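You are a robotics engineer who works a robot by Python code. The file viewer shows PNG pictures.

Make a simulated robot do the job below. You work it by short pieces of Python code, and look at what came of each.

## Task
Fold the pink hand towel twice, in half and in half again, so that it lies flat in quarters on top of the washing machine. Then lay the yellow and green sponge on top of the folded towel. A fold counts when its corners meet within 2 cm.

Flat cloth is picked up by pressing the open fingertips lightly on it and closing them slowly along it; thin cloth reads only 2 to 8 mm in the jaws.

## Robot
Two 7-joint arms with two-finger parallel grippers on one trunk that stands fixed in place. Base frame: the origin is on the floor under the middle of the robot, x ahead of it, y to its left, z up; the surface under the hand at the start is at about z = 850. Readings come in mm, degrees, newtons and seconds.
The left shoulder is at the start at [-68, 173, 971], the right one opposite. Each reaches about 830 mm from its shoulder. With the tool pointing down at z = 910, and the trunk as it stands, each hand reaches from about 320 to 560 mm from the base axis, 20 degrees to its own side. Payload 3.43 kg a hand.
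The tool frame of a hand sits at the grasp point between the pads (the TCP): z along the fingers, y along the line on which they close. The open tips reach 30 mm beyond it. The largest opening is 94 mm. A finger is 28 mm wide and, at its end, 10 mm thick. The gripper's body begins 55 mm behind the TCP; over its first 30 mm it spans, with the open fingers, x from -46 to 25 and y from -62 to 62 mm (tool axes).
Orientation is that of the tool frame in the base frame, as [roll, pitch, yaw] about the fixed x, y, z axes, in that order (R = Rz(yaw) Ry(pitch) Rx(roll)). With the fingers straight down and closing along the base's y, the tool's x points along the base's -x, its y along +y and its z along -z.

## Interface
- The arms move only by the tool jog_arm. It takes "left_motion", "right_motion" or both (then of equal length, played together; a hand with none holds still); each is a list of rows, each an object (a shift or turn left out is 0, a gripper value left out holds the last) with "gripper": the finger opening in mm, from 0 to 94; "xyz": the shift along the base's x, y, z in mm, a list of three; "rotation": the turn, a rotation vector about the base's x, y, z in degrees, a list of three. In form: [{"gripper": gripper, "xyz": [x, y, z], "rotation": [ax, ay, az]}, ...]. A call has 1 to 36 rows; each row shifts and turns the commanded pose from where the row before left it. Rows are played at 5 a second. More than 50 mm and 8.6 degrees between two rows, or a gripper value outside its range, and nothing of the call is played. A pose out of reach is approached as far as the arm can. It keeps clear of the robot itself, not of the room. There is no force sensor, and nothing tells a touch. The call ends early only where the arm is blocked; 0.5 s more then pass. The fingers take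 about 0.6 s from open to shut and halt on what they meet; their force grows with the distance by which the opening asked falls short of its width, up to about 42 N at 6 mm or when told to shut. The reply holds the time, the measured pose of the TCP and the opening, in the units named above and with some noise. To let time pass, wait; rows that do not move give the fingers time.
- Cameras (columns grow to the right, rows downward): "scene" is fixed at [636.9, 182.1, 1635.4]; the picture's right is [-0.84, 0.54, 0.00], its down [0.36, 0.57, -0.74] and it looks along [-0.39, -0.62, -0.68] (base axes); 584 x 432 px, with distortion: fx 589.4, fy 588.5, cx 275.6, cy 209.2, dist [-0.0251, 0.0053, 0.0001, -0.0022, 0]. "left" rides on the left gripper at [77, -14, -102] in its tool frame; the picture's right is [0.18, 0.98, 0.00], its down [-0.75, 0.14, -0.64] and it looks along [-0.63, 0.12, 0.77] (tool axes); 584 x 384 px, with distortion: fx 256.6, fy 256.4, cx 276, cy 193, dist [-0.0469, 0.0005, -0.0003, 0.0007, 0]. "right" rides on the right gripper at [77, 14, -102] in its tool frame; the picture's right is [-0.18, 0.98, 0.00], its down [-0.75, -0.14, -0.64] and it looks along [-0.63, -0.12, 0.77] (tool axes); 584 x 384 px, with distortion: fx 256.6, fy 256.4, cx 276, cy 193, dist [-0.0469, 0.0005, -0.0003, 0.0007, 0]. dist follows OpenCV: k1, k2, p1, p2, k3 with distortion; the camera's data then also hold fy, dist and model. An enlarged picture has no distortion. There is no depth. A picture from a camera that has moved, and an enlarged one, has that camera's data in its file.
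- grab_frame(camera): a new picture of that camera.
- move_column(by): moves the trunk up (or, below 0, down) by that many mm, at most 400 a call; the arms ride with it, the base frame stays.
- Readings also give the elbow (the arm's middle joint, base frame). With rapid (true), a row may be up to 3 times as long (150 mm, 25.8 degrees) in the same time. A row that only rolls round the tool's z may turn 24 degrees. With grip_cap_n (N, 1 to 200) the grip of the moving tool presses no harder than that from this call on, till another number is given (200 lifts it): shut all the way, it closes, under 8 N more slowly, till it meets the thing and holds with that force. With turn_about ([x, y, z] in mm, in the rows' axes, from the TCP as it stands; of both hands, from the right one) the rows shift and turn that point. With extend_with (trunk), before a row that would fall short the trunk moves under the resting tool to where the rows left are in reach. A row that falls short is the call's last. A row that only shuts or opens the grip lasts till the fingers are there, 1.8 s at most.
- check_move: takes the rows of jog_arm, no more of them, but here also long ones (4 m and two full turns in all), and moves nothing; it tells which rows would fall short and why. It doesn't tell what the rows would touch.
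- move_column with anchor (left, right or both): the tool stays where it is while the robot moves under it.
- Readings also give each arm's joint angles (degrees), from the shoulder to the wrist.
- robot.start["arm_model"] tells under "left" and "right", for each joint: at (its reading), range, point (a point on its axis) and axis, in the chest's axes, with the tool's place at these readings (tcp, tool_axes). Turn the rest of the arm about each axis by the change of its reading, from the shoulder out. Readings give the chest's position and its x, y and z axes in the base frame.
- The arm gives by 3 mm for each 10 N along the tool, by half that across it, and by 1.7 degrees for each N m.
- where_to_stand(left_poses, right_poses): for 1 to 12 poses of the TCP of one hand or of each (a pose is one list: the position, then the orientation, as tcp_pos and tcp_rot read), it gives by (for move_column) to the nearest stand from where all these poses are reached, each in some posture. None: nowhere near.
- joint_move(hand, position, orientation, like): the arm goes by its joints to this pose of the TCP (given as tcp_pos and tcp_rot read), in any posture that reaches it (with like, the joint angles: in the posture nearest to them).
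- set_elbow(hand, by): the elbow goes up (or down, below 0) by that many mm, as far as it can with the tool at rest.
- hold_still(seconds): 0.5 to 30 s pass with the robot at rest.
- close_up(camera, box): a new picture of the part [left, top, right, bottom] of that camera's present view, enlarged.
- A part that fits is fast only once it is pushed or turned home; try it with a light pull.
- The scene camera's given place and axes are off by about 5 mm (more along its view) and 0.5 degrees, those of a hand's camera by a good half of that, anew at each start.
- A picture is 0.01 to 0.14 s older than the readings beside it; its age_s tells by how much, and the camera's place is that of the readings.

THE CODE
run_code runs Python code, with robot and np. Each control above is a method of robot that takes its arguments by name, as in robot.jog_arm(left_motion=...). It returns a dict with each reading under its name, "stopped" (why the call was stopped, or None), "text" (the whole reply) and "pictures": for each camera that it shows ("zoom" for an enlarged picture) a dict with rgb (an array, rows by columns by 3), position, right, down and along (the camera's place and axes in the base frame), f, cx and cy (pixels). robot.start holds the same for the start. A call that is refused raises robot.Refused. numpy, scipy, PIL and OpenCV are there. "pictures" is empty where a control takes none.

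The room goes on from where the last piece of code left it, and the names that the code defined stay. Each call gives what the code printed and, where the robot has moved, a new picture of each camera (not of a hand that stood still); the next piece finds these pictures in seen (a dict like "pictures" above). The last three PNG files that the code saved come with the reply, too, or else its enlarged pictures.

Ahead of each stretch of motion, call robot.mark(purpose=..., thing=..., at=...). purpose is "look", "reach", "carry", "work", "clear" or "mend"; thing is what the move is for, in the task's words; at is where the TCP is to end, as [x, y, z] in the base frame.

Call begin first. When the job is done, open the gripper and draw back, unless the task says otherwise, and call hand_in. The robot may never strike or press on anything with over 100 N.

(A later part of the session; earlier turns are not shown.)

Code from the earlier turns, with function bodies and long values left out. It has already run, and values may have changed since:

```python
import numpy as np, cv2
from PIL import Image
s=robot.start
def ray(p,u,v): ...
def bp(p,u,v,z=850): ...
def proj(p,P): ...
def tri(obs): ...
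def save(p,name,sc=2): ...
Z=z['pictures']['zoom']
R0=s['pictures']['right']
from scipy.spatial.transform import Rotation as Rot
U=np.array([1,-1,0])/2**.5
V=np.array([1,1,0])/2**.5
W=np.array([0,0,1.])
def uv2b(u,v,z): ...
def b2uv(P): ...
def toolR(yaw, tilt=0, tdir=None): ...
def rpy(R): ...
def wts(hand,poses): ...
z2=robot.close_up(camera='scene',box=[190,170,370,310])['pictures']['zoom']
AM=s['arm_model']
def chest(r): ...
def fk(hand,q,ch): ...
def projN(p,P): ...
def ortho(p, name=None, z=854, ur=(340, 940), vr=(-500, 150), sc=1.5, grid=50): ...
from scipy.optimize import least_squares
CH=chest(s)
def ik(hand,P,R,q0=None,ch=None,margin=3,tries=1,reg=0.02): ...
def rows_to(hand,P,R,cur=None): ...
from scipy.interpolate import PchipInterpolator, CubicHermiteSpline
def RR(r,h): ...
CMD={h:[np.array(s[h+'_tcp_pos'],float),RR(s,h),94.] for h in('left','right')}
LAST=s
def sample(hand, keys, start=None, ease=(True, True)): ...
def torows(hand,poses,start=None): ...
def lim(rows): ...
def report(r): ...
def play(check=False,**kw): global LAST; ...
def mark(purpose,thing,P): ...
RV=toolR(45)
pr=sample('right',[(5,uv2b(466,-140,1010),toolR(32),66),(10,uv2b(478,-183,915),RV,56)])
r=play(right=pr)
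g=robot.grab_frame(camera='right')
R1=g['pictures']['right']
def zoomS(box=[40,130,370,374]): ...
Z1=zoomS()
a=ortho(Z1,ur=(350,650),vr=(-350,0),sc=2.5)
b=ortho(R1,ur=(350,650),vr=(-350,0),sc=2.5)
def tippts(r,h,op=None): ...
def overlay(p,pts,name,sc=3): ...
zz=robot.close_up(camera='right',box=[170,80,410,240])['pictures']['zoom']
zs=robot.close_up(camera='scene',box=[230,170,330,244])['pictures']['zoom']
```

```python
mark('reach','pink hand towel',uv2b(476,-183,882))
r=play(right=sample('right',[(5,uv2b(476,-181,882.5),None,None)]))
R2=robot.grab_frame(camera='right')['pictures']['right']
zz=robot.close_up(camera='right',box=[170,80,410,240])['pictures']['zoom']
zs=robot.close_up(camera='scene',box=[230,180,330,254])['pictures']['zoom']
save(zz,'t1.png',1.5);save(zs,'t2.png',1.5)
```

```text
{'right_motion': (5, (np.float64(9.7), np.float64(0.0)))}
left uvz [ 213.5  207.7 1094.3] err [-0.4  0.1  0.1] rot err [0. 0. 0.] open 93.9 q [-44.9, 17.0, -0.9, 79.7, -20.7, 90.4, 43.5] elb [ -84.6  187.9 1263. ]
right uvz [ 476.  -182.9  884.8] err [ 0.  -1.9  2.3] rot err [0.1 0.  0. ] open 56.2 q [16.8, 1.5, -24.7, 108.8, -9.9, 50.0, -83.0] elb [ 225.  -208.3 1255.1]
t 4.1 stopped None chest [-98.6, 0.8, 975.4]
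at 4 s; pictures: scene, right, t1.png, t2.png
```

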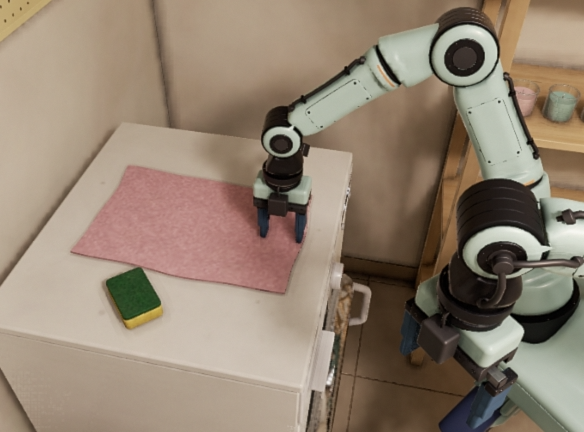

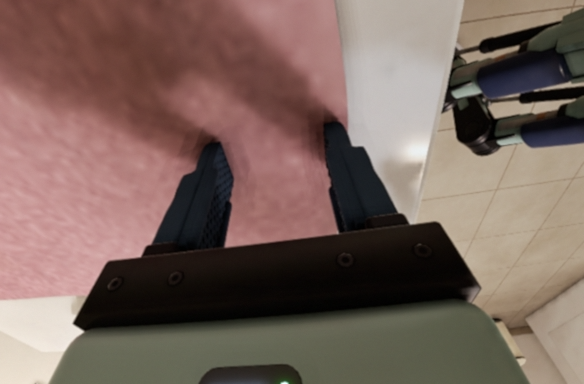

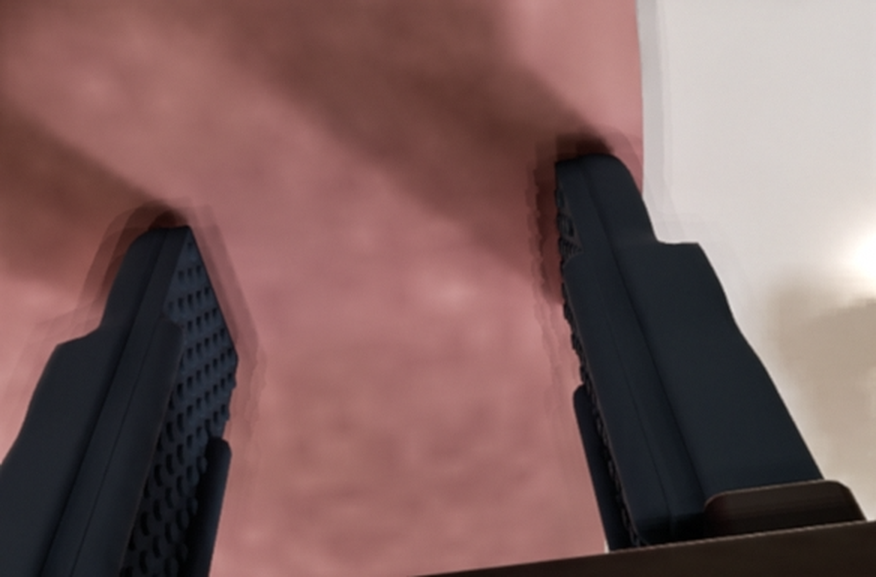

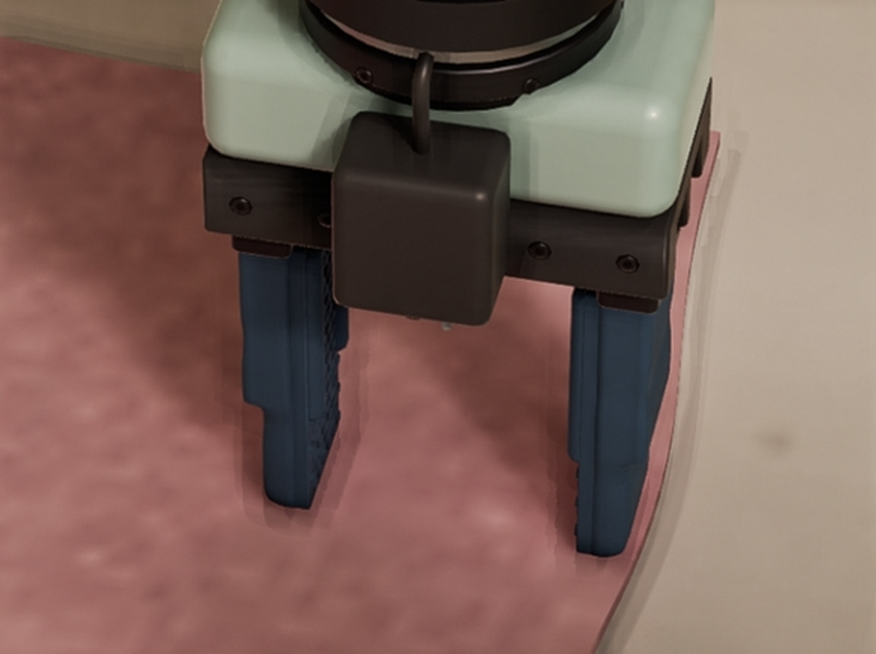

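```python
def lin(hand,n,P=None,R=None,g=None,start=None):
    P0,R0_,g0=start or CMD[hand]
    P=P0 if P is None else np.array(P,float);R=R0_ if R is None else R;g=g0 if g is None else g
    rv=(R*R0_.inv()).as_rotvec()
    return [[P0+(P-P0)*k/n,Rot.from_rotvec(rv*k/n)*R0_,g0+(g-g0)*k/n] for k in range(1,n+1)]
mark('reach','pink hand towel',uv2b(476,-181,884))
p=lin('right',10,uv2b(476,-181,883.5),g=0);p+=[p[-1]]
r=play(right=p)
zz=robot.close_up(camera='right',box=[150,40,420,240])['pictures']['zoom']
zs=robot.close_up(camera='scene',box=[180,160,360,300])['pictures']['zoom']
save(zz,'t1.png',1.5);save(zs,'t2.png',1.5)
```

```text
{'right_motion': (11, (np.float64(0.1), np.float64(0.0)))}
left uvz [ 213.6  207.7 1094.3] err [-0.2  0.1  0.1] rot err [0. 0. 0.] open 93.9 q [-44.9, 17.1, -0.9, 79.7, -20.7, 90.4, 43.5] elb [ -84.6  187.9 1263. ]
right uvz [ 475.8 -181.8  885.3] err [-0.2 -0.8  1.8] rot err [ 0.1 -0.2 -0.2] open 0.1 q [16.7, 1.3, -24.6, 108.9, -10.3, 49.8, -82.4] elb [ 225.1 -207.8 1255.9]
t 7.0 stopped None chest [-98.5, 0.6, 975.3]
at 7 s; pictures: scene, right, t1.png, t2.png
```

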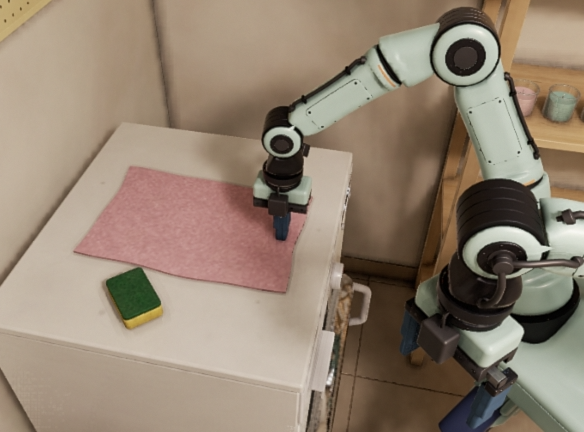

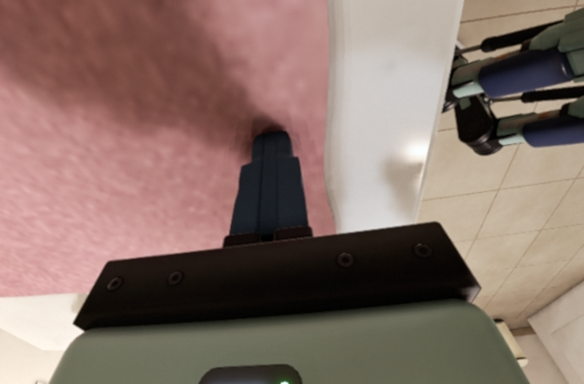

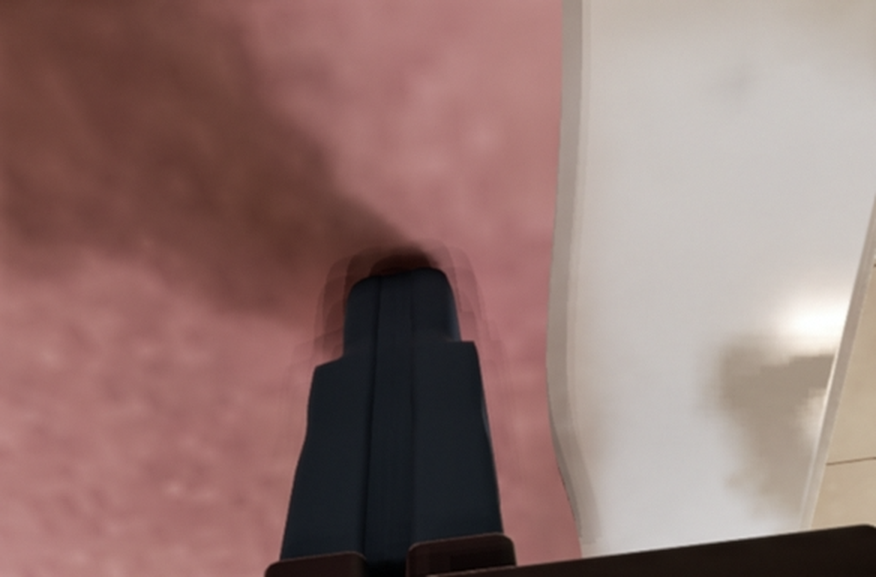

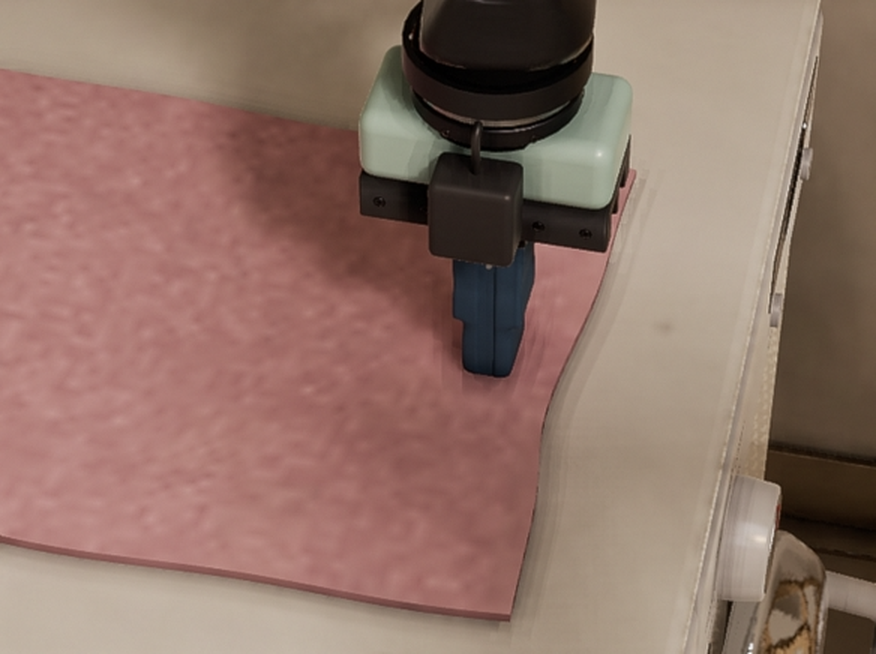

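```python
Z2=zoomS()
R3=robot.grab_frame(camera='right')['pictures']['right']
a=ortho(Z1,ur=(370,880),vr=(-350,0),sc=2);b=ortho(Z2,ur=(370,880),vr=(-350,0),sc=2)
Image.fromarray(np.hstack([a,b])).save('o1.png')
a=ortho(R2,ur=(400,580),vr=(-280,-80),sc=4,z=855,grid=20);b=ortho(R3,ur=(400,580),vr=(-280,-80),sc=4,z=855,grid=20)
Image.fromarray(np.hstack([a,b])).save('o2.png')
# flow
A=cv2.cvtColor(ortho(Z1,ur=(370,880),vr=(-350,0),sc=2,grid=0),cv2.COLOR_RGB2GRAY).astype('float32');B=cv2.cvtColor(ortho(Z2,ur=(370,880),vr=(-350,0),sc=2,grid=0),cv2.COLOR_RGB2GRAY).astype('float32')
hp=lambda x:cv2.GaussianBlur(x,(0,0),1.5)-cv2.GaussianBlur(x,(0,0),8)
A=hp(A);B=hp(B)
for u in (820,740,660,600,560,520,480):
    row=[]
    for v in(-80,-120,-160,-200,-250,-285):
        y=(880-u)*2;x=-v*2
        m=cv2.matchTemplate(B[y-70:y+70,x-60:x+60],A[y-30:y+30,x-30:x+30],cv2.TM_CCOEFF_NORMED)
        _,c,_,l=cv2.minMaxLoc(m);row.append('(%5.1f %5.1f %.1f)'%(-(l[1]-40)/2,-(l[0]-30)/2,c))
    print(u,' '.join(row))
```

```text
820 ( -5.0  -2.0 1.0) ( -5.5  -1.5 1.0) ( -6.0  -1.0 1.0) ( -6.5   0.0 1.0) ( -6.0   1.0 1.0) ( -5.5   1.5 1.0)
740 ( -5.0  -1.5 1.0) ( -5.5  -1.0 1.0) ( -6.0  -0.5 1.0) ( -6.0   0.0 1.0) ( -5.5   1.0 1.0) ( -5.5   1.0 1.0)
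660 ( -4.5  -1.0 1.0) ( -5.0  -1.0 1.0) ( -6.0  -0.5 1.0) ( -6.0   0.0 1.0) ( -5.5   0.5 1.0) ( -5.0   1.0 1.0)
600 ( -3.5  -0.5 1.0) ( -4.5  -0.5 1.0) ( -5.5   0.0 1.0) ( -5.5   0.0 1.0) ( -4.5   0.0 0.8) ( -4.5   0.5 0.9)
560 ( -2.5   0.0 1.0) ( -3.0   0.0 1.0) ( -4.0   0.0 0.9) ( -4.5   0.0 0.8) ( 10.0 -10.0 0.8) (  3.0  13.0 0.6)
520 ( -1.5   0.0 1.0) ( -1.5   0.0 0.9) (  0.0   0.0 0.8) ( 11.5  13.5 0.4) (  4.5 -15.0 0.3) (  3.0  -4.5 0.3)
480 ( -0.5  -1.0 1.0) (  1.5  -0.5 0.9) ( -3.5  14.5 0.4) (  6.0   2.5 0.4) ( 14.5  -2.0 0.7) ( 12.0  13.5 0.4)
at 7 s; pictures: o1.png, o2.png
```

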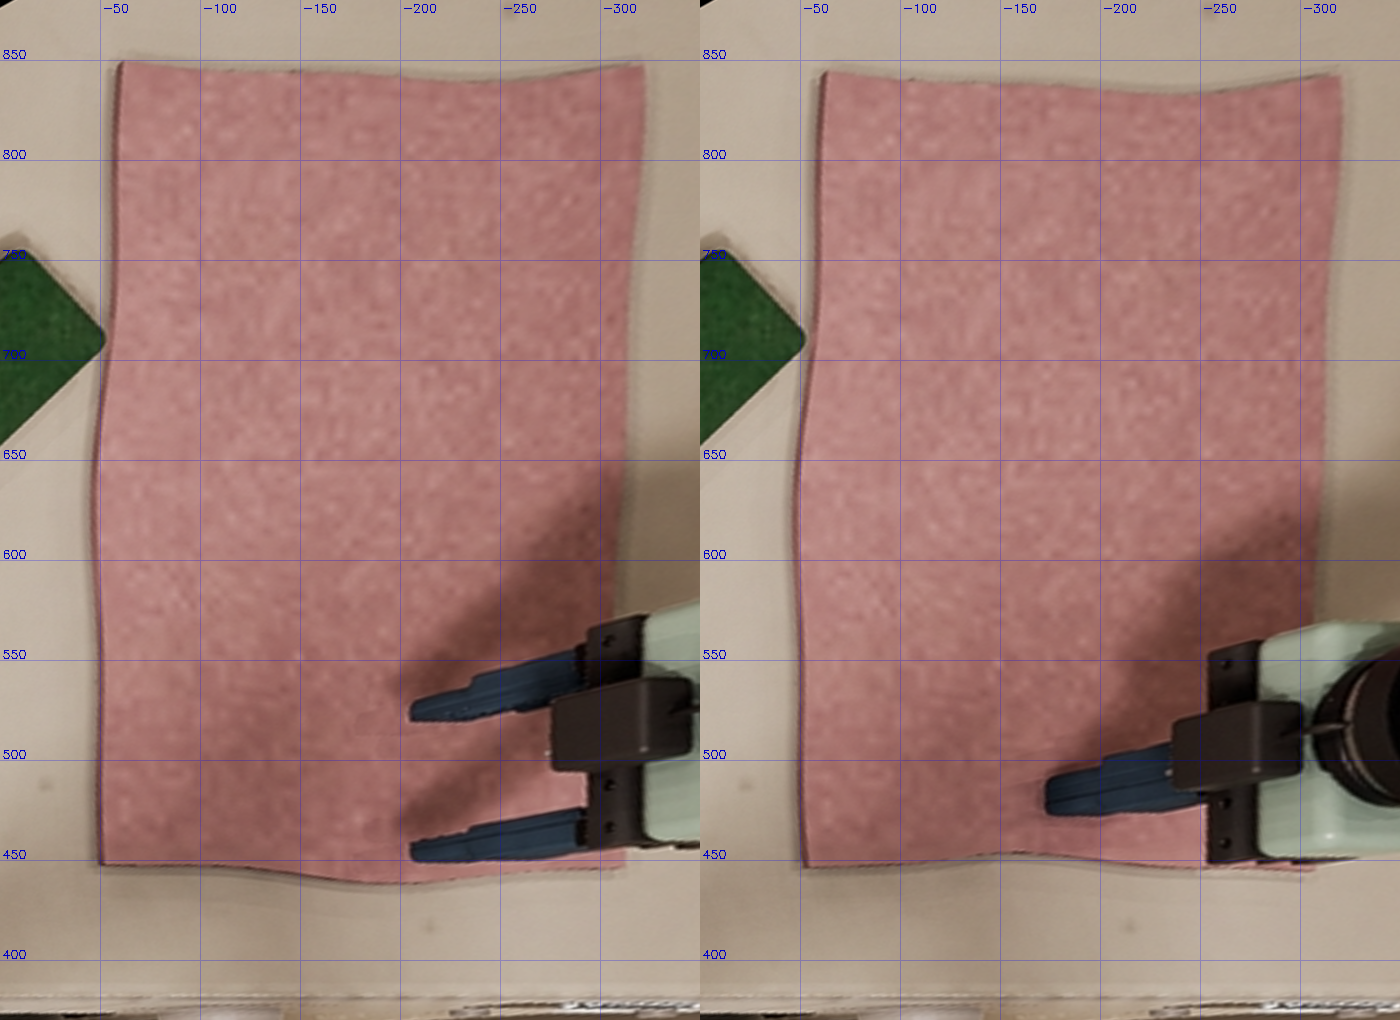

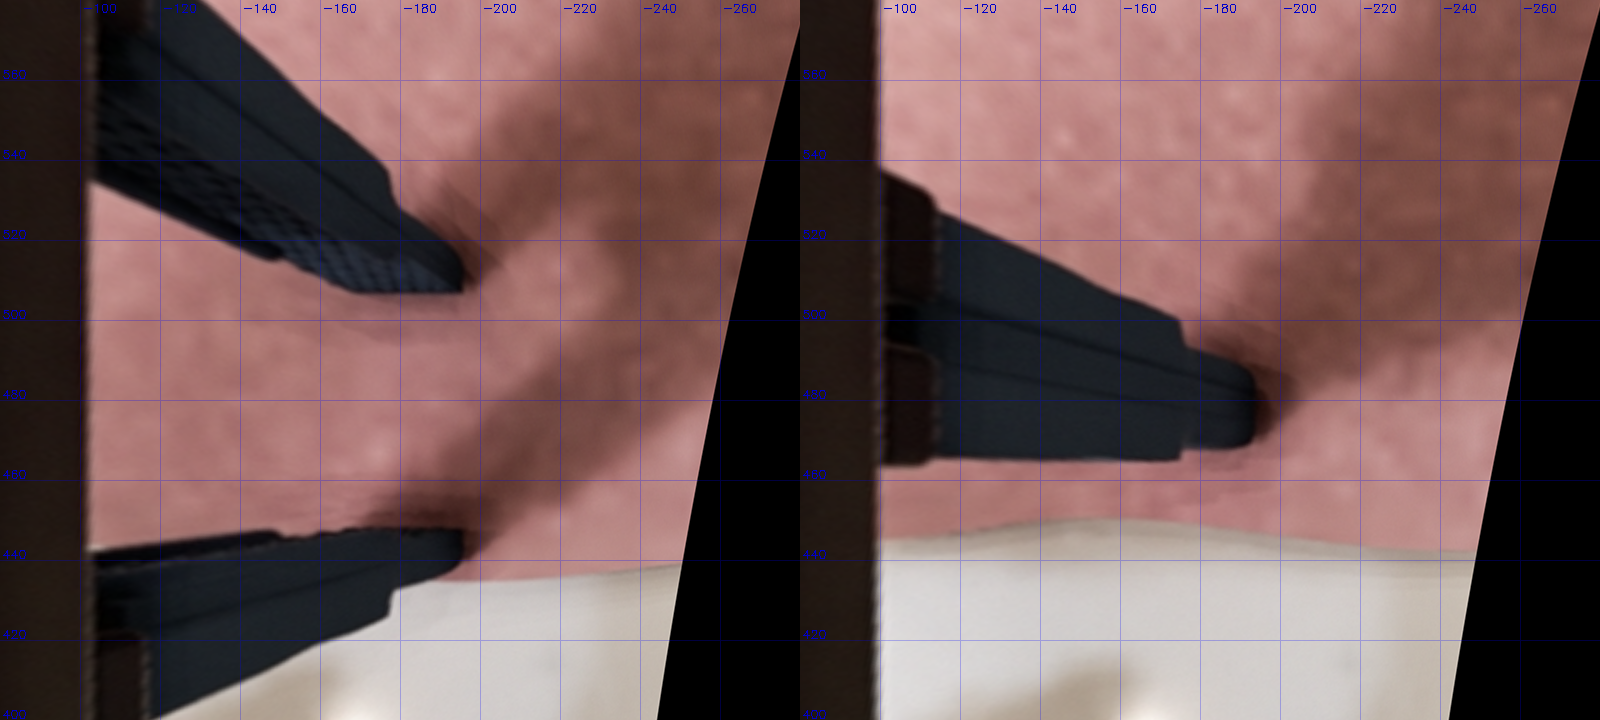

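```python
B_=np.stack([U,V,W],1)   # uvz -> base
def grip_R(hand,head,th,ip=0):
    # head: heading in the u-v plane (0=+u, 90=+v) in which the cloth leaves the jaws' far side; th: tilt toward it;
    # ip: lean along the held edge, toward the right hand's side
    yaw=(45 if hand=='right' else -135)+head
    R=toolR(yaw,th,-45+head)
    return R*Rot.from_euler('y',ip if hand=='right' else -ip,degrees=True)
def tcp(G,R): return uv2b(*G)-R.apply([0,0,30])
def key(hand,G,head,th,ip=0):
    R=grip_R(hand,head,th,ip);return tcp(G,R),R
print(b2uv(grip_R('left',0,40,20).apply([0,0,1]))*100,b2uv(grip_R('right',0,40,20).apply([0,0,1]))*100)
seq=[ # left, right
 (None,((392,-181,855),0,0,0)),
 (((330,60,960),0,30,10),((380,-240,900),0,20,0)),
 (((386,-64,856),0,45,10),((386,-296,856),0,38,-10)),
 (((400,-50,1050),0,45,10),((420,-280,1050),5,30,-5)),
 (((380,0,1200),45,20,25),((545,-165,1200),45,35,10)),
 (((372,40,1245),90,-30,35),((604,40,1245),90,45,28)),
 (((372,-80,1130),90,-35,30),((604,-80,1130),90,15,20)),
 (((372,-190,1025),90,-40,25),((604,-190,1025),90,-10,10)),
 (((372,-100,930),90,-35,18),((604,-100,930),90,-20,10)),
 (((372,-5,866),90,-35,15),((604,-5,866),90,-25,10)),
]
q={h:LAST[h+'_joint angles'] for h in('left','right')}
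poses={'left':[],'right':[]}
for st in seq:
    for h,k in zip(('left','right'),st):
        if k is None: poses[h].append(list(CMD[h]));continue
        P,R=key(h,*k);poses[h].append([P,R,50])
        q[h],e=ik(h,P,R,q[h],tries=4);print(h,k,q[h].round(0),round(e,1))
play(check=True,**poses)
```

```text
[ 60.4 -34.2 -72. ] [ 60.4 -34.2 -72. ]
right ((392, -181, 855), 0, 0, 0) [ 18. -12. -19. 127. -19.  46. -73.] 0.0
left ((330, 60, 960), 0, 30, 10) [-25.  25.  34. 106. -41.  39. -61.] 0.0
right ((380, -240, 900), 0, 20, 0) [ 26. -33. -20. 140. -29.  32. -76.] 0.0
left ((386, -64, 856), 0, 45, 10) [ -28.   53.   43.  111. -115.   42.    4.] 0.0
right ((386, -296, 856), 0, 38, -10) [   5.  -45.  -62.  144.  -31.   11. -104.] 9.3
left ((400, -50, 1050), 0, 45, 10) [-25.  46.  65.  92. -82.  57. -32.] 0.0
right ((420, -280, 1050), 5, 30, -5) [ 13. -44. -26. 116. -22.  55. -93.] 0.0
left ((380, 0, 1200), 45, 20, 25) [-50.  49.  64.  37. -71.  97. -23.] 0.0
right ((545, -165, 1200), 45, 35, 10) [  -5.  -18.  -25.   70.  -14.   73. -120.] 0.0
left ((372, 40, 1245), 90, -30, 35) [-33.  42.  72.  42. -52.  87.  33.] 0.0
right ((604, 40, 1245), 90, 45, 28) [   1.    6.  -18.   46.   15.   69. -151.] 0.0
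left ((372, -80, 1130), 90, -35, 30) [-26.  46.  71.  74. -51.  63.  53.] 0.0
right ((604, -80, 1130), 90, 15, 20) [   6.    6.  -24.   54.    0.   80. -167.] 0.0
left ((372, -190, 1025), 90, -40, 25) [-33.  56.  63.  83. -58.  48.  65.] 0.0
right ((604, -190, 1025), 90, -10, 10) [  37.   10.    7.   63.  -25.   80. -169.] 0.1
left ((372, -100, 930), 90, -35, 18) [-19.  60.  64.  88. -56.  51.  51.] 0.0
right ((604, -100, 930), 90, -20, 10) [  23.   20.    6.   73.  -42.   75. -146.] 0.0
left ((372, -5, 866), 90, -35, 15) [ -5.  64.  65.  89. -54.  54.  37.] 0.0
right ((604, -5, 866), 90, -25, 10) [  12.   35.    5.   63.  -48.   80. -135.] 0.0
{'left_motion': (10, (np.float64(205.8), np.float64(139.4))), 'right_motion': (10, (np.float64(222.7), np.float64(37.3)))}
left hand would fall short: row 8 (row 8: the arm would meet the other arm; short by 26.0 mm and 1.0 degrees; another posture of the arm reaches the last pose; with extend_with the robot looks for a place from which the rows are in reach)
at 7 s; pictures: scene
```

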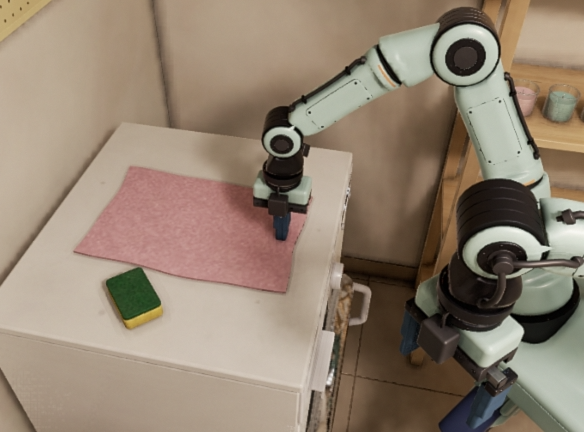

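```python
mark('work','pink hand towel',uv2b(392,-181,884))
r=play(right=sample('right',[(9,uv2b(392,-180,883.5),None,None)]))
Z3=zoomS()
R4=robot.grab_frame(camera='right')['pictures']['right']
a=ortho(Z3,ur=(320,830),vr=(-350,0),sc=2);b=ortho(R4,ur=(320,830),vr=(-350,0),sc=2)
Image.fromarray(np.hstack([a,b])).save('o1.png')
zs=robot.close_up(camera='scene',box=[230,170,400,320])['pictures']['zoom'];save(zs,'t2.png',1.5)
```

```text
{'right_motion': (9, (np.float64(13.9), np.float64(0.0)))}
left uvz [ 213.7  207.6 1094.3] err [-0.1 -0.   0.1] rot err [0. 0. 0.] open 93.9 q [-44.9, 17.1, -0.9, 79.7, -20.7, 90.4, 43.5] elb [ -84.6  187.9 1263. ]
right uvz [ 392.9 -180.4  884.1] err [ 0.9 -0.4  0.6] rot err [-0.1 -0.3 -0.1] open 0.1 q [16.1, -11.8, -20.9, 127.4, -19.9, 45.0, -72.0] elb [ 165.2 -239.7 1278.2]
t 9.2 stopped None chest [-98.5, 0.6, 975.3]
at 9 s; pictures: scene, right, o1.png, t2.png
```

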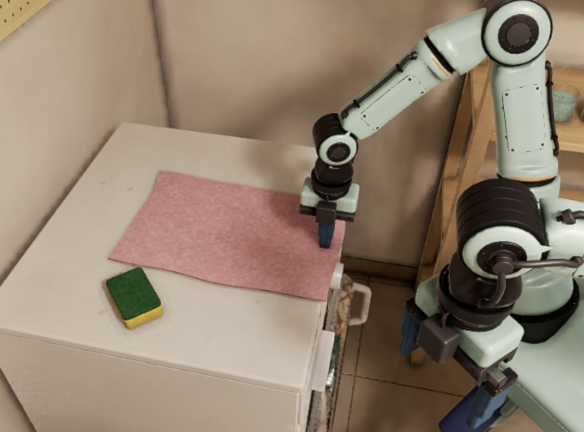

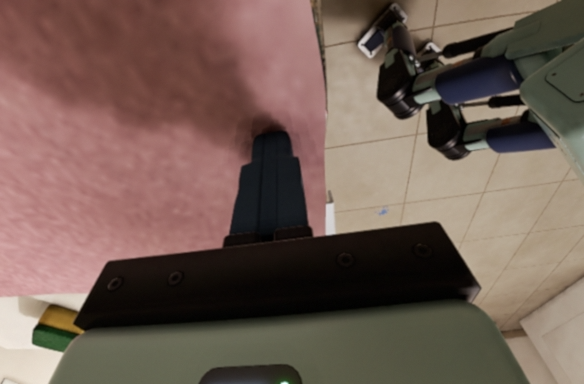

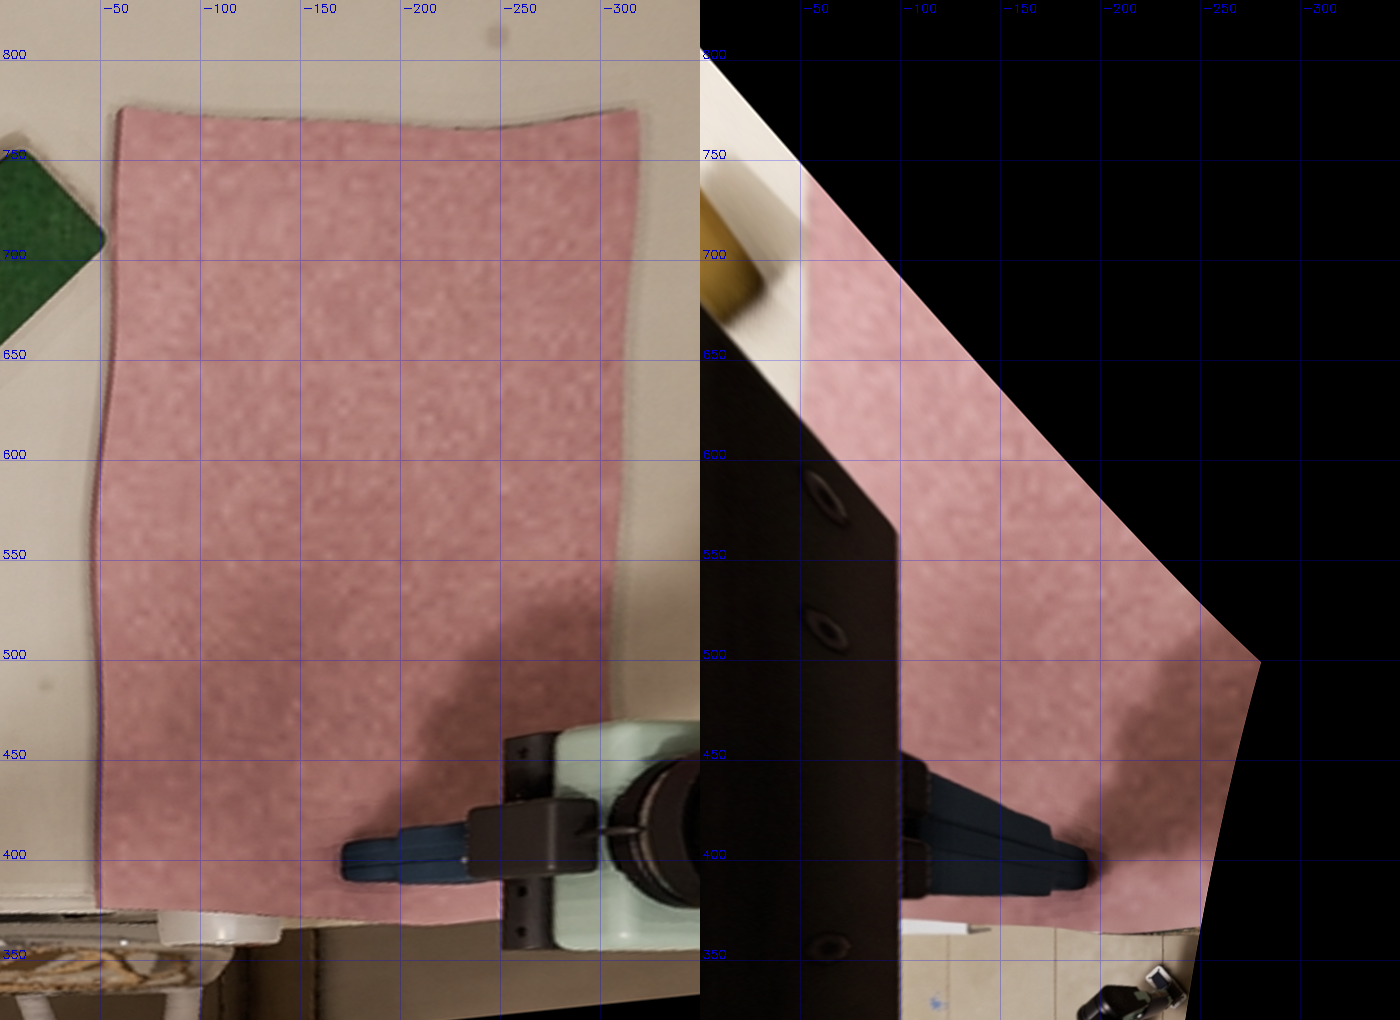

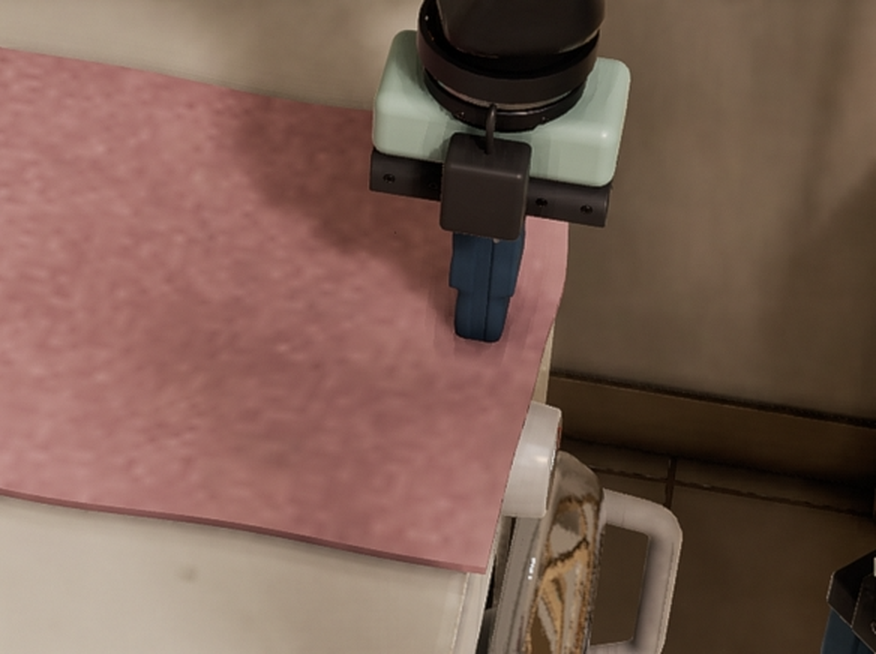

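```python
mark('work','pink hand towel',uv2b(403,-180,884))
p=sample('right',[(2,uv2b(398,-180,893),None,None),(4,uv2b(418,-180,892),None,None),(6,uv2b(423,-180,883.5),None,None),(7,uv2b(423,-180,883.5),None,None),(11,uv2b(402,-180,883.5),None,None)])
r=play(right=p)
Z4=zoomS()
R5=robot.grab_frame(camera='right')['pictures']['right']
a=ortho(Z4,ur=(320,830),vr=(-350,0),sc=2);b=ortho(R5,ur=(320,830),vr=(-350,0),sc=2)
Image.fromarray(np.hstack([a,b])).save('o1.png')
zs=robot.close_up(camera='scene',box=[250,190,400,340])['pictures']['zoom'];save(zs,'t2.png',1.5)
L1=robot.grab_frame(camera='left')['pictures']['left'];save(L1,'t3.png',2)
```

```text
{'right_motion': (11, (np.float64(10.2), np.float64(0.0)))}
left uvz [ 213.8  207.7 1094.3] err [-0.1  0.1  0.1] rot err [0. 0. 0.] open 93.9 q [-44.9, 17.1, -0.9, 79.7, -20.7, 90.4, 43.5] elb [ -84.6  187.9 1263. ]
right uvz [ 403.  -181.4  884.3] err [ 1.  -1.4  0.8] rot err [-0.1 -0.3 -0.1] open 0.1 q [15.9, -10.3, -21.7, 125.3, -18.8, 45.4, -73.4] elb [ 173.5 -238.9 1274.1]
t 11.7 stopped None chest [-98.4, 0.6, 975.3]
at 12 s; pictures: scene, right, o1.png, t2.png, t3.png
```

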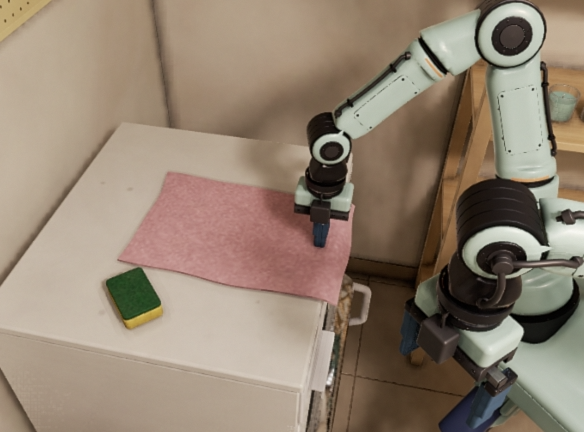

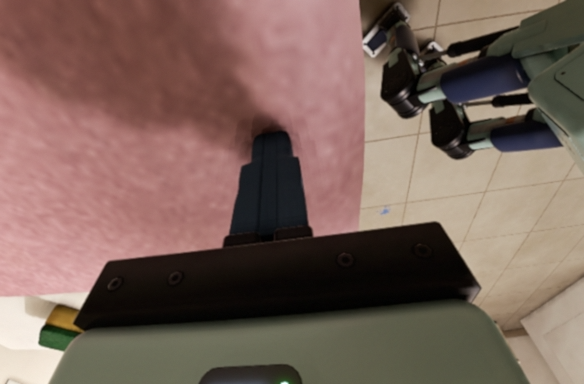

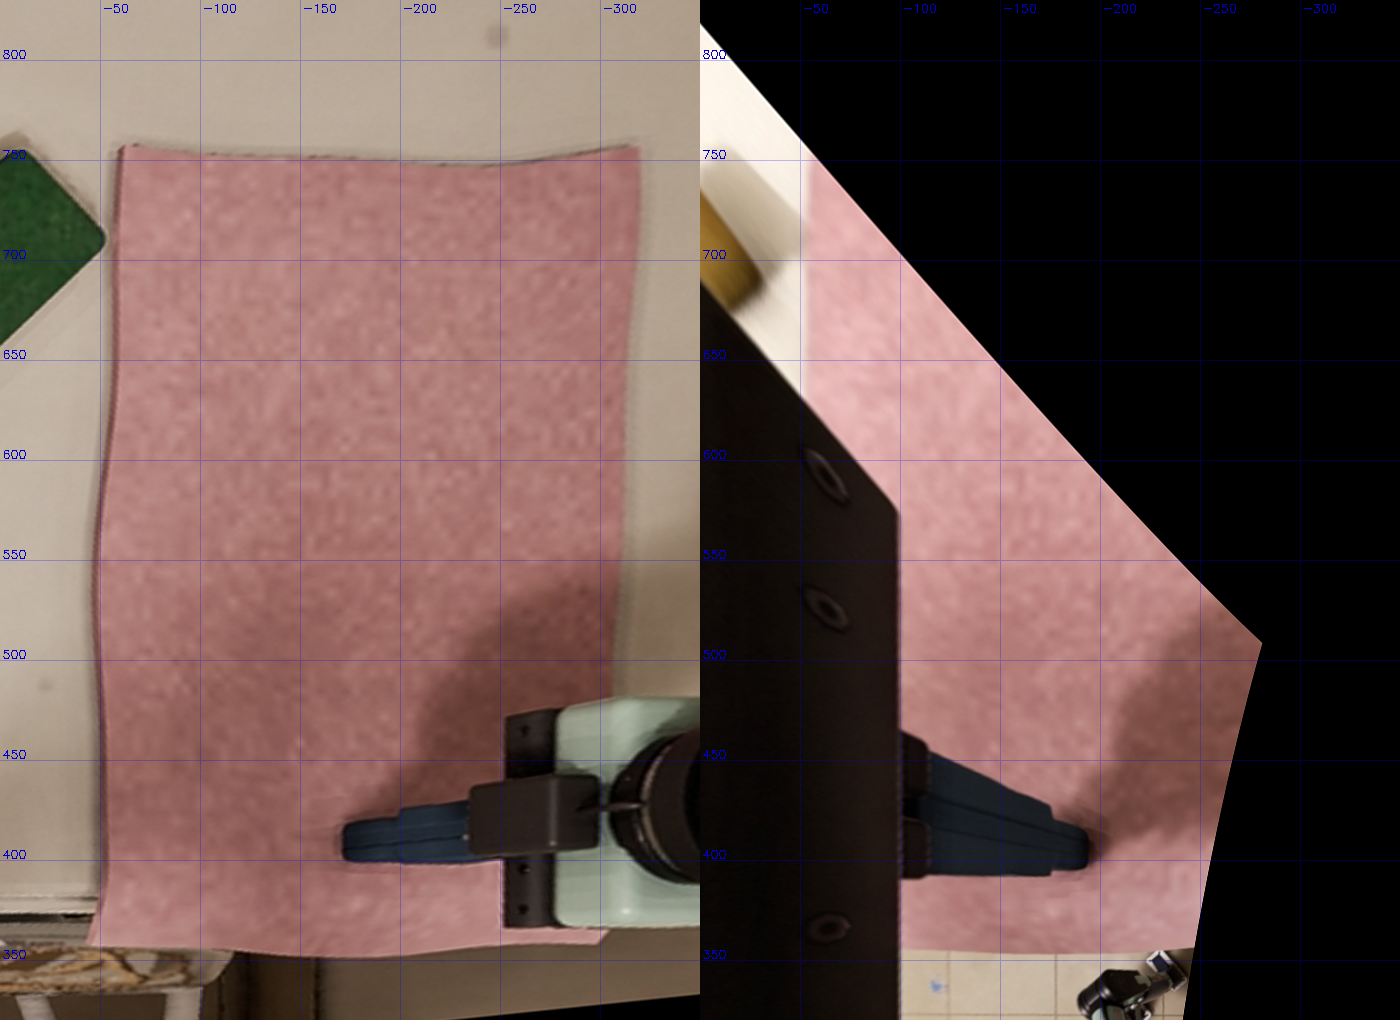

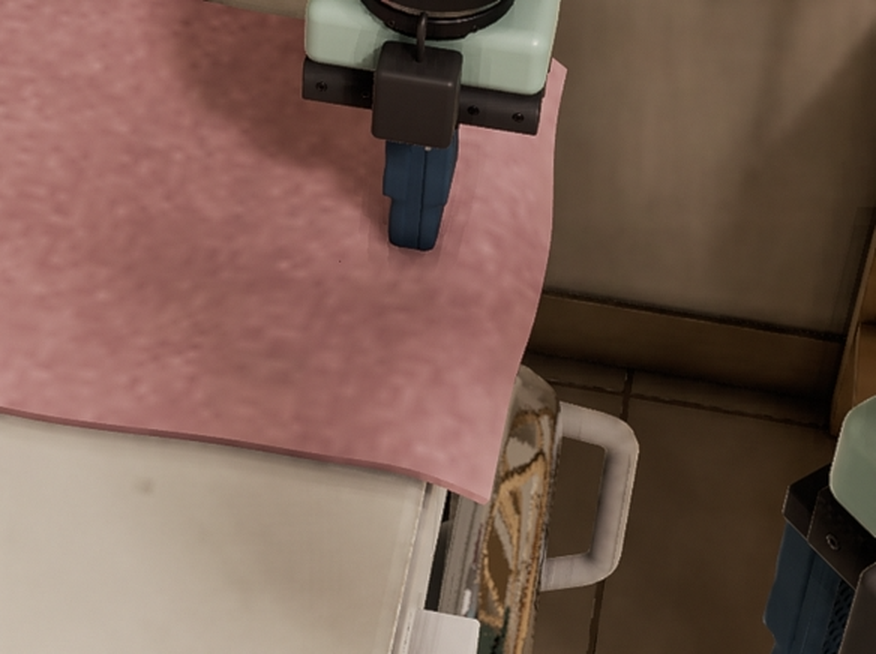

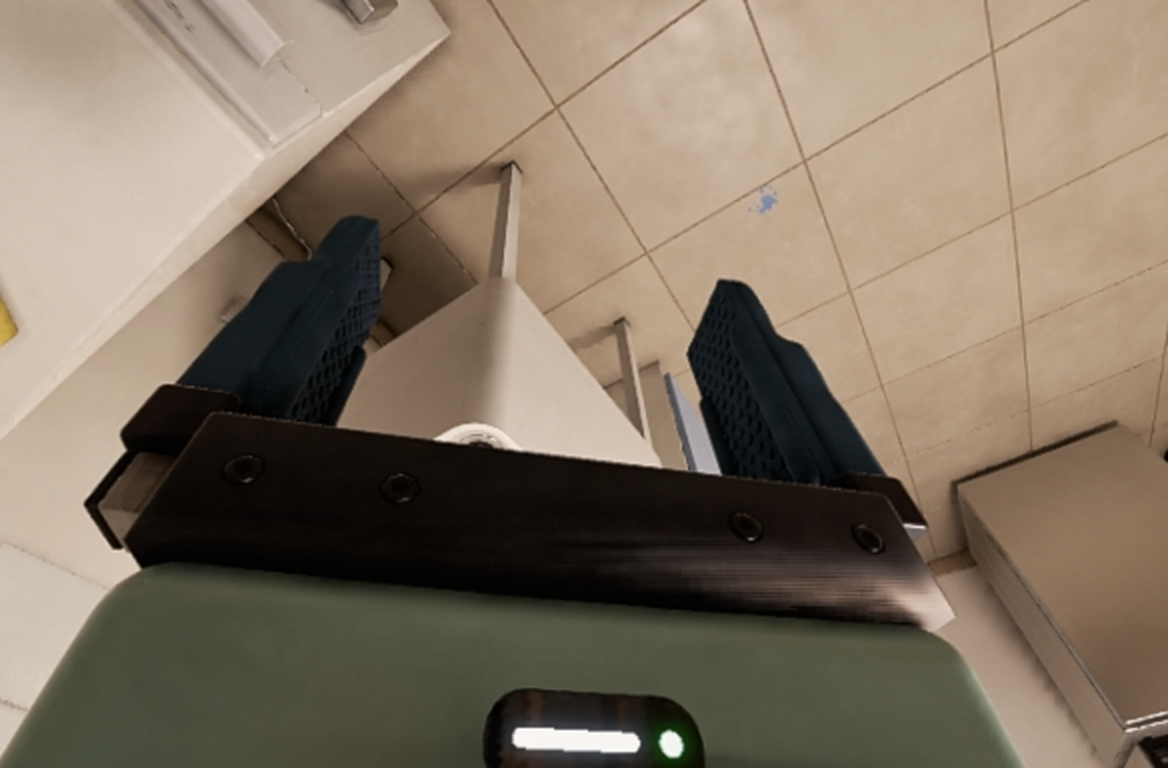

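```python
# front fittings
P,e=tri([(Z,489,421),(R0,354,39)]);print('drawer corner',b2uv(P),e)
for nm,uv in dict(knob_far_top=(718,432),knob_near_bottom=(716,552),knob_face=(731,455)).items():
    o,d=ray(z2,uv[0]/1.5,uv[1]/1.5);o=b2uv(o);d=b2uv(d)
    print(nm,[ (o+d*(uu-o[0])/d[0]).round(0) for uu in(360,362,364)])
def scoop(hand,Lt,th,ip,w,head=0):
    R=grip_R(hand,head,th,ip);y=R.apply([0,1,0]);y=y if y[2]>0 else -y
    return uv2b(*Lt)+y*w/2-R.apply([0,0,30]),R,w
def back(k,d): return (k[0]-k[1].apply([0,0,d]),k[1],k[2])
for thr,ipr in((32,0),(36,0),(36,-6),(40,-10),(45,-15)):
    kl=scoop('left',(366,-64,819),45,10,66);kr=scoop('right',(362,-291,818),thr,ipr,80)
    pl=[list(CMD['left']),list(back(kl,55)),list(kl),list(scoop('left',(380,-64,857),45,10,4))]
    pr=[[uv2b(403,-200,915),CMD['right'][1],30],list(back(kr,55)),list(kr),list(scoop('right',(380,-291,857),thr,ipr,4))]
    print(thr,ipr);play(check=True,left=pl,right=pr)
```

```text
drawer corner [352.6  67.6 772.9] [np.float64(0.12360476157812504), np.float64(0.12360476157798836)]
knob_far_top [array([360., -60., 942.]), array([362., -93., 906.]), array([ 364., -126.,  870.])]
knob_near_bottom [array([ 360., -132.,  794.]), array([ 362., -169.,  751.]), array([ 364., -206.,  707.])]
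knob_face [array([ 360., -161.,  820.]), array([ 362., -199.,  778.]), array([ 364., -238.,  735.])]
32 0
{'left_motion': (4, (np.float64(341.5), np.float64(142.6))), 'right_motion': (4, (np.float64(104.9), np.float64(32.0)))}
right hand would fall short: row 2, 3, 4 (row 2: joint 4 at its end (1 is at the shoulder); short by 10.0 mm and 3.0 degrees; the last pose is in reach with the trunk moved by -50.0 mm; with extend_with the robot looks for a place from which the rows are in reach)
36 0
{'left_motion': (4, (np.float64(341.5), np.float64(142.6))), 'right_motion': (4, (np.float64(108.3), np.float64(36.0)))}
right hand would fall short: row 2, 3, 4 (row 2: joint 4 at its end (1 is at the shoulder); short by 24.0 mm and 8.0 degrees; the last pose is in reach with the trunk moved by -100.0 mm; with extend_with the robot looks for a place from which the rows are in reach)
36 -6
{'left_motion': (4, (np.float64(341.5), np.float64(142.6))), 'right_motion': (4, (np.float64(115.8), np.float64(36.5)))}
right hand would fall short: row 2, 3, 4 (row 2: joint 4 at its end (1 is at the shoulder); short by 13.0 mm and 4.0 degrees; the last pose is in reach with the trunk moved by -50.0 mm; with extend_with the robot looks for a place from which the rows are in reach)
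40 -10
{'left_motion': (4, (np.float64(341.5), np.float64(142.6))), 'right_motion': (4, (np.float64(123.9), np.float64(41.2)))}
right hand would fall short: row 2, 3, 4 (row 2: joint 4 at its end (1 is at the shoulder); short by 19.0 mm and 7.0 degrees; the last pose is in reach with the trunk moved by -50.0 mm; with extend_with the robot looks for a place from which the rows are in reach)
45 -15
{'left_motion': (4, (np.float64(341.5), np.float64(142.6))), 'right_motion': (4, (np.float64(133.8), np.float64(47.3)))}
right hand would fall short: row 2, 3, 4 (row 2: joint 4 at its end (1 is at the shoulder); short by 23.0 mm and 9.0 degrees; the last pose is in reach with the trunk moved by -50.0 mm; with extend_with the robot looks for a place from which the rows are in reach)
at 12 s; pictures: scene
```

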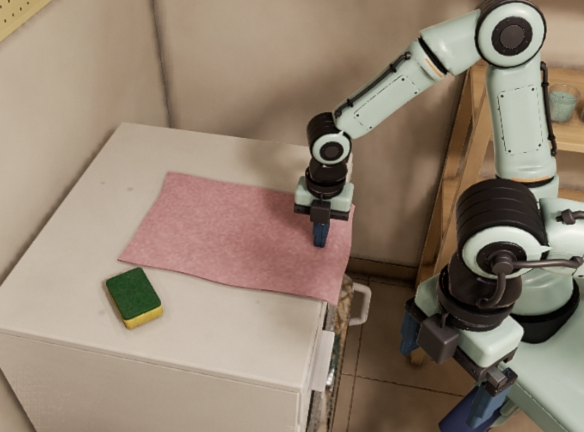

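```python
for thr,ipr in((25,0),(30,0),(35,0),(40,0),(45,0),(30,-10),(35,-10),(40,-10),(45,-10),(50,-10),(40,-20),(45,-20)):
    ks=[scoop('right',(340,-291,845),thr,ipr,80),scoop('right',(362,-291,818),thr,ipr,80),scoop('right',(380,-291,857),thr,ipr,4)]
    out=[]
    for k in ks:
        q,e=ik('right',k[0],k[1],LAST['right_joint angles'],margin=-20)
        t=robot.check_move(right_motion=torows('right',[[uv2b(403,-220,915),CMD['right'][1],30],list(k)]))['text']
        import re
        m=re.search(r'moved by (\S+)',t)
        out.append((round(q[3]),'ok' if 'every' in t else (m.group(1) if m else t[30:120])))
    print(thr,ipr,out,wts('right',[k[:2] for k in ks]))
```

```text
25 0 [(144, 'ok'), (143, 'ok'), (144, 'ok')] by: 0.0
30 0 [(148, '-50.0'), (146, 'ok'), (147, 'ok')] by: -100.0
35 0 [(152, '-50.0'), (150, '-50.0'), (151, '-50.0')] by: -100.0
40 0 [(155, '-100.0'), (153, '-100.0'), (154, '-100.0')] by: -100.0
45 0 [(158, '-150.0'), (157, '-150.0'), (157, '-150.0')] by: -200.0
30 -10 [(143, 'ok'), (142, 'ok'), (143, 'ok')] by: 0.0
35 -10 [(147, 'ok'), (145, 'ok'), (146, 'ok')] by: 0.0
40 -10 [(150, '-50.0'), (148, '-50.0'), (149, '-50.0')] by: -100.0
45 -10 [(152, '-100.0'), (151, '-100.0'), (152, '-100.0')] by: -100.0
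50 -10 [(155, '-100.0'), (153, '-150.0'), (154, '-100.0')] by: -200.0
40 -20 [(143, 'ok'), (142, 'ok'), (143, 'ok')] by: 0.0
45 -20 [(146, 'ok'), (144, 'ok'), (145, 'ok')] by: 0.0
at 12 s; pictures: scene
```

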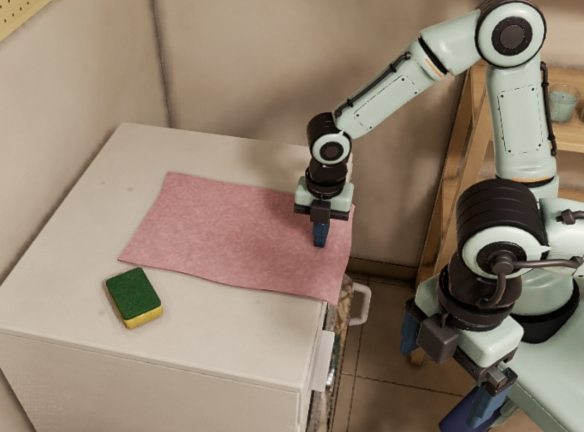

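```python
THL,IPL,THR,IPR=45,10,35,-13
kl0=scoop('left',(334,-60,856),THL,IPL,66);kl1=scoop('left',(358,-63,826),THL,IPL,66)
kr0=scoop('right',(340,-295,852),THR,IPR,80);kr1=scoop('right',(355,-291,826),THR,IPR,80)
def rmix(Ra,Rb,f): return Rot.from_rotvec((Rb*Ra.inv()).as_rotvec()*f)*Ra
Rl0=CMD['left'][1]
pl=sample('left',[(3,uv2b(222,192,1088),rmix(Rl0,kl0[1],.1),92),(11,uv2b(290,50,1010),rmix(Rl0,kl0[1],.55),78),(19,kl0[0]+uv2b(-6,8,14),rmix(Rl0,kl0[1],.97),68),(22,*kl0),(26,*kl1)])
pr=sample('right',[(4,uv2b(401,-186,908),None,None),(12,uv2b(378,-262,925),rmix(CMD['right'][1],kr0[1],.55),48),(21,*kr0),(26,*kr1)])
t=play(check=True,left=pl,right=pr)
if 'every' in t:
    mark('reach','pink hand towel',kr1[0])
    r=play(left=pl,right=pr)
    L2=robot.grab_frame(camera='left')['pictures']['left'];R6=robot.grab_frame(camera='right')['pictures']['right']
    zs=robot.close_up(camera='scene',box=[270,190,430,340])['pictures']['zoom'];save(zs,'t2.png',1.5)
    save(L2,'t1.png',2);save(R6,'t3.png',2)
```

```text
{'left_motion': (26, (np.float64(26.4), np.float64(9.2))), 'right_motion': (26, (np.float64(12.9), np.float64(3.4)))}
every row is in reach
{'left_motion': (26, (np.float64(26.4), np.float64(9.2))), 'right_motion': (26, (np.float64(12.9), np.float64(3.4)))}
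Traceback (most recent call last):
  File "code17", line 12, in <module>
    r=play(left=pl,right=pr)
  File "code7", line 38, in play
    r=robot.jog_arm(**args,**kw)
Refused: row 8 steps farther than a row can; nothing moved
at 12 s; pictures: scene
```

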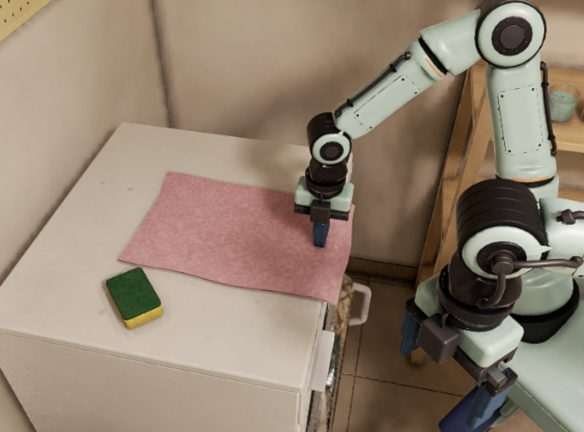

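```python
pl=sample('left',[(3,uv2b(222,192,1088),rmix(Rl0,kl0[1],.1),92),(12,uv2b(290,50,1010),rmix(Rl0,kl0[1],.55),78),(21,kl0[0]+uv2b(-6,8,14),rmix(Rl0,kl0[1],.97),68),(24,*kl0),(28,*kl1)])
pr=sample('right',[(4,uv2b(401,-186,908),None,None),(13,uv2b(378,-262,925),rmix(CMD['right'][1],kr0[1],.55),48),(23,*kr0),(28,*kr1)])
t=play(check=True,left=pl,right=pr)
if 'every' in t:
    mark('reach','pink hand towel',kr1[0])
    r=play(left=pl,right=pr)
    L2=robot.grab_frame(camera='left')['pictures']['left'];R6=robot.grab_frame(camera='right')['pictures']['right']
    zs=robot.close_up(camera='scene',box=[270,190,430,340])['pictures']['zoom'];save(zs,'t2.png',1.5)
    save(L2,'t1.png',2);save(R6,'t3.png',2)
```

```text
{'left_motion': (28, (np.float64(23.3), np.float64(8.1))), 'right_motion': (28, (np.float64(11.3), np.float64(3.0)))}
every row is in reach
{'left_motion': (28, (np.float64(23.3), np.float64(8.1))), 'right_motion': (28, (np.float64(11.3), np.float64(3.0)))}
left uvz [359.4 -58.7 870.3] err [-1.1 -0.9  0.1] rot err [ 0.1  0.  -0. ] open 66.8 q [-52.0, 43.9, 10.6, 113.1, -121.4, 22.8, 26.4] elb [  45.   125.2 1207.5]
right uvz [ 370.8 -299.8  874.3] err [-0.2 -2.1  1.4] rot err [ 0.  -0.3  0. ] open 80.8 q [3.0, -44.8, -63.3, 144.0, -29.3, 12.4, -105.8] elb [  21.6 -367.6 1220. ]
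t 17.9 stopped None chest [-98.3, 0.5, 975.3]
at 18 s; pictures: scene, right, left, t2.png, t1.png, t3.png
```

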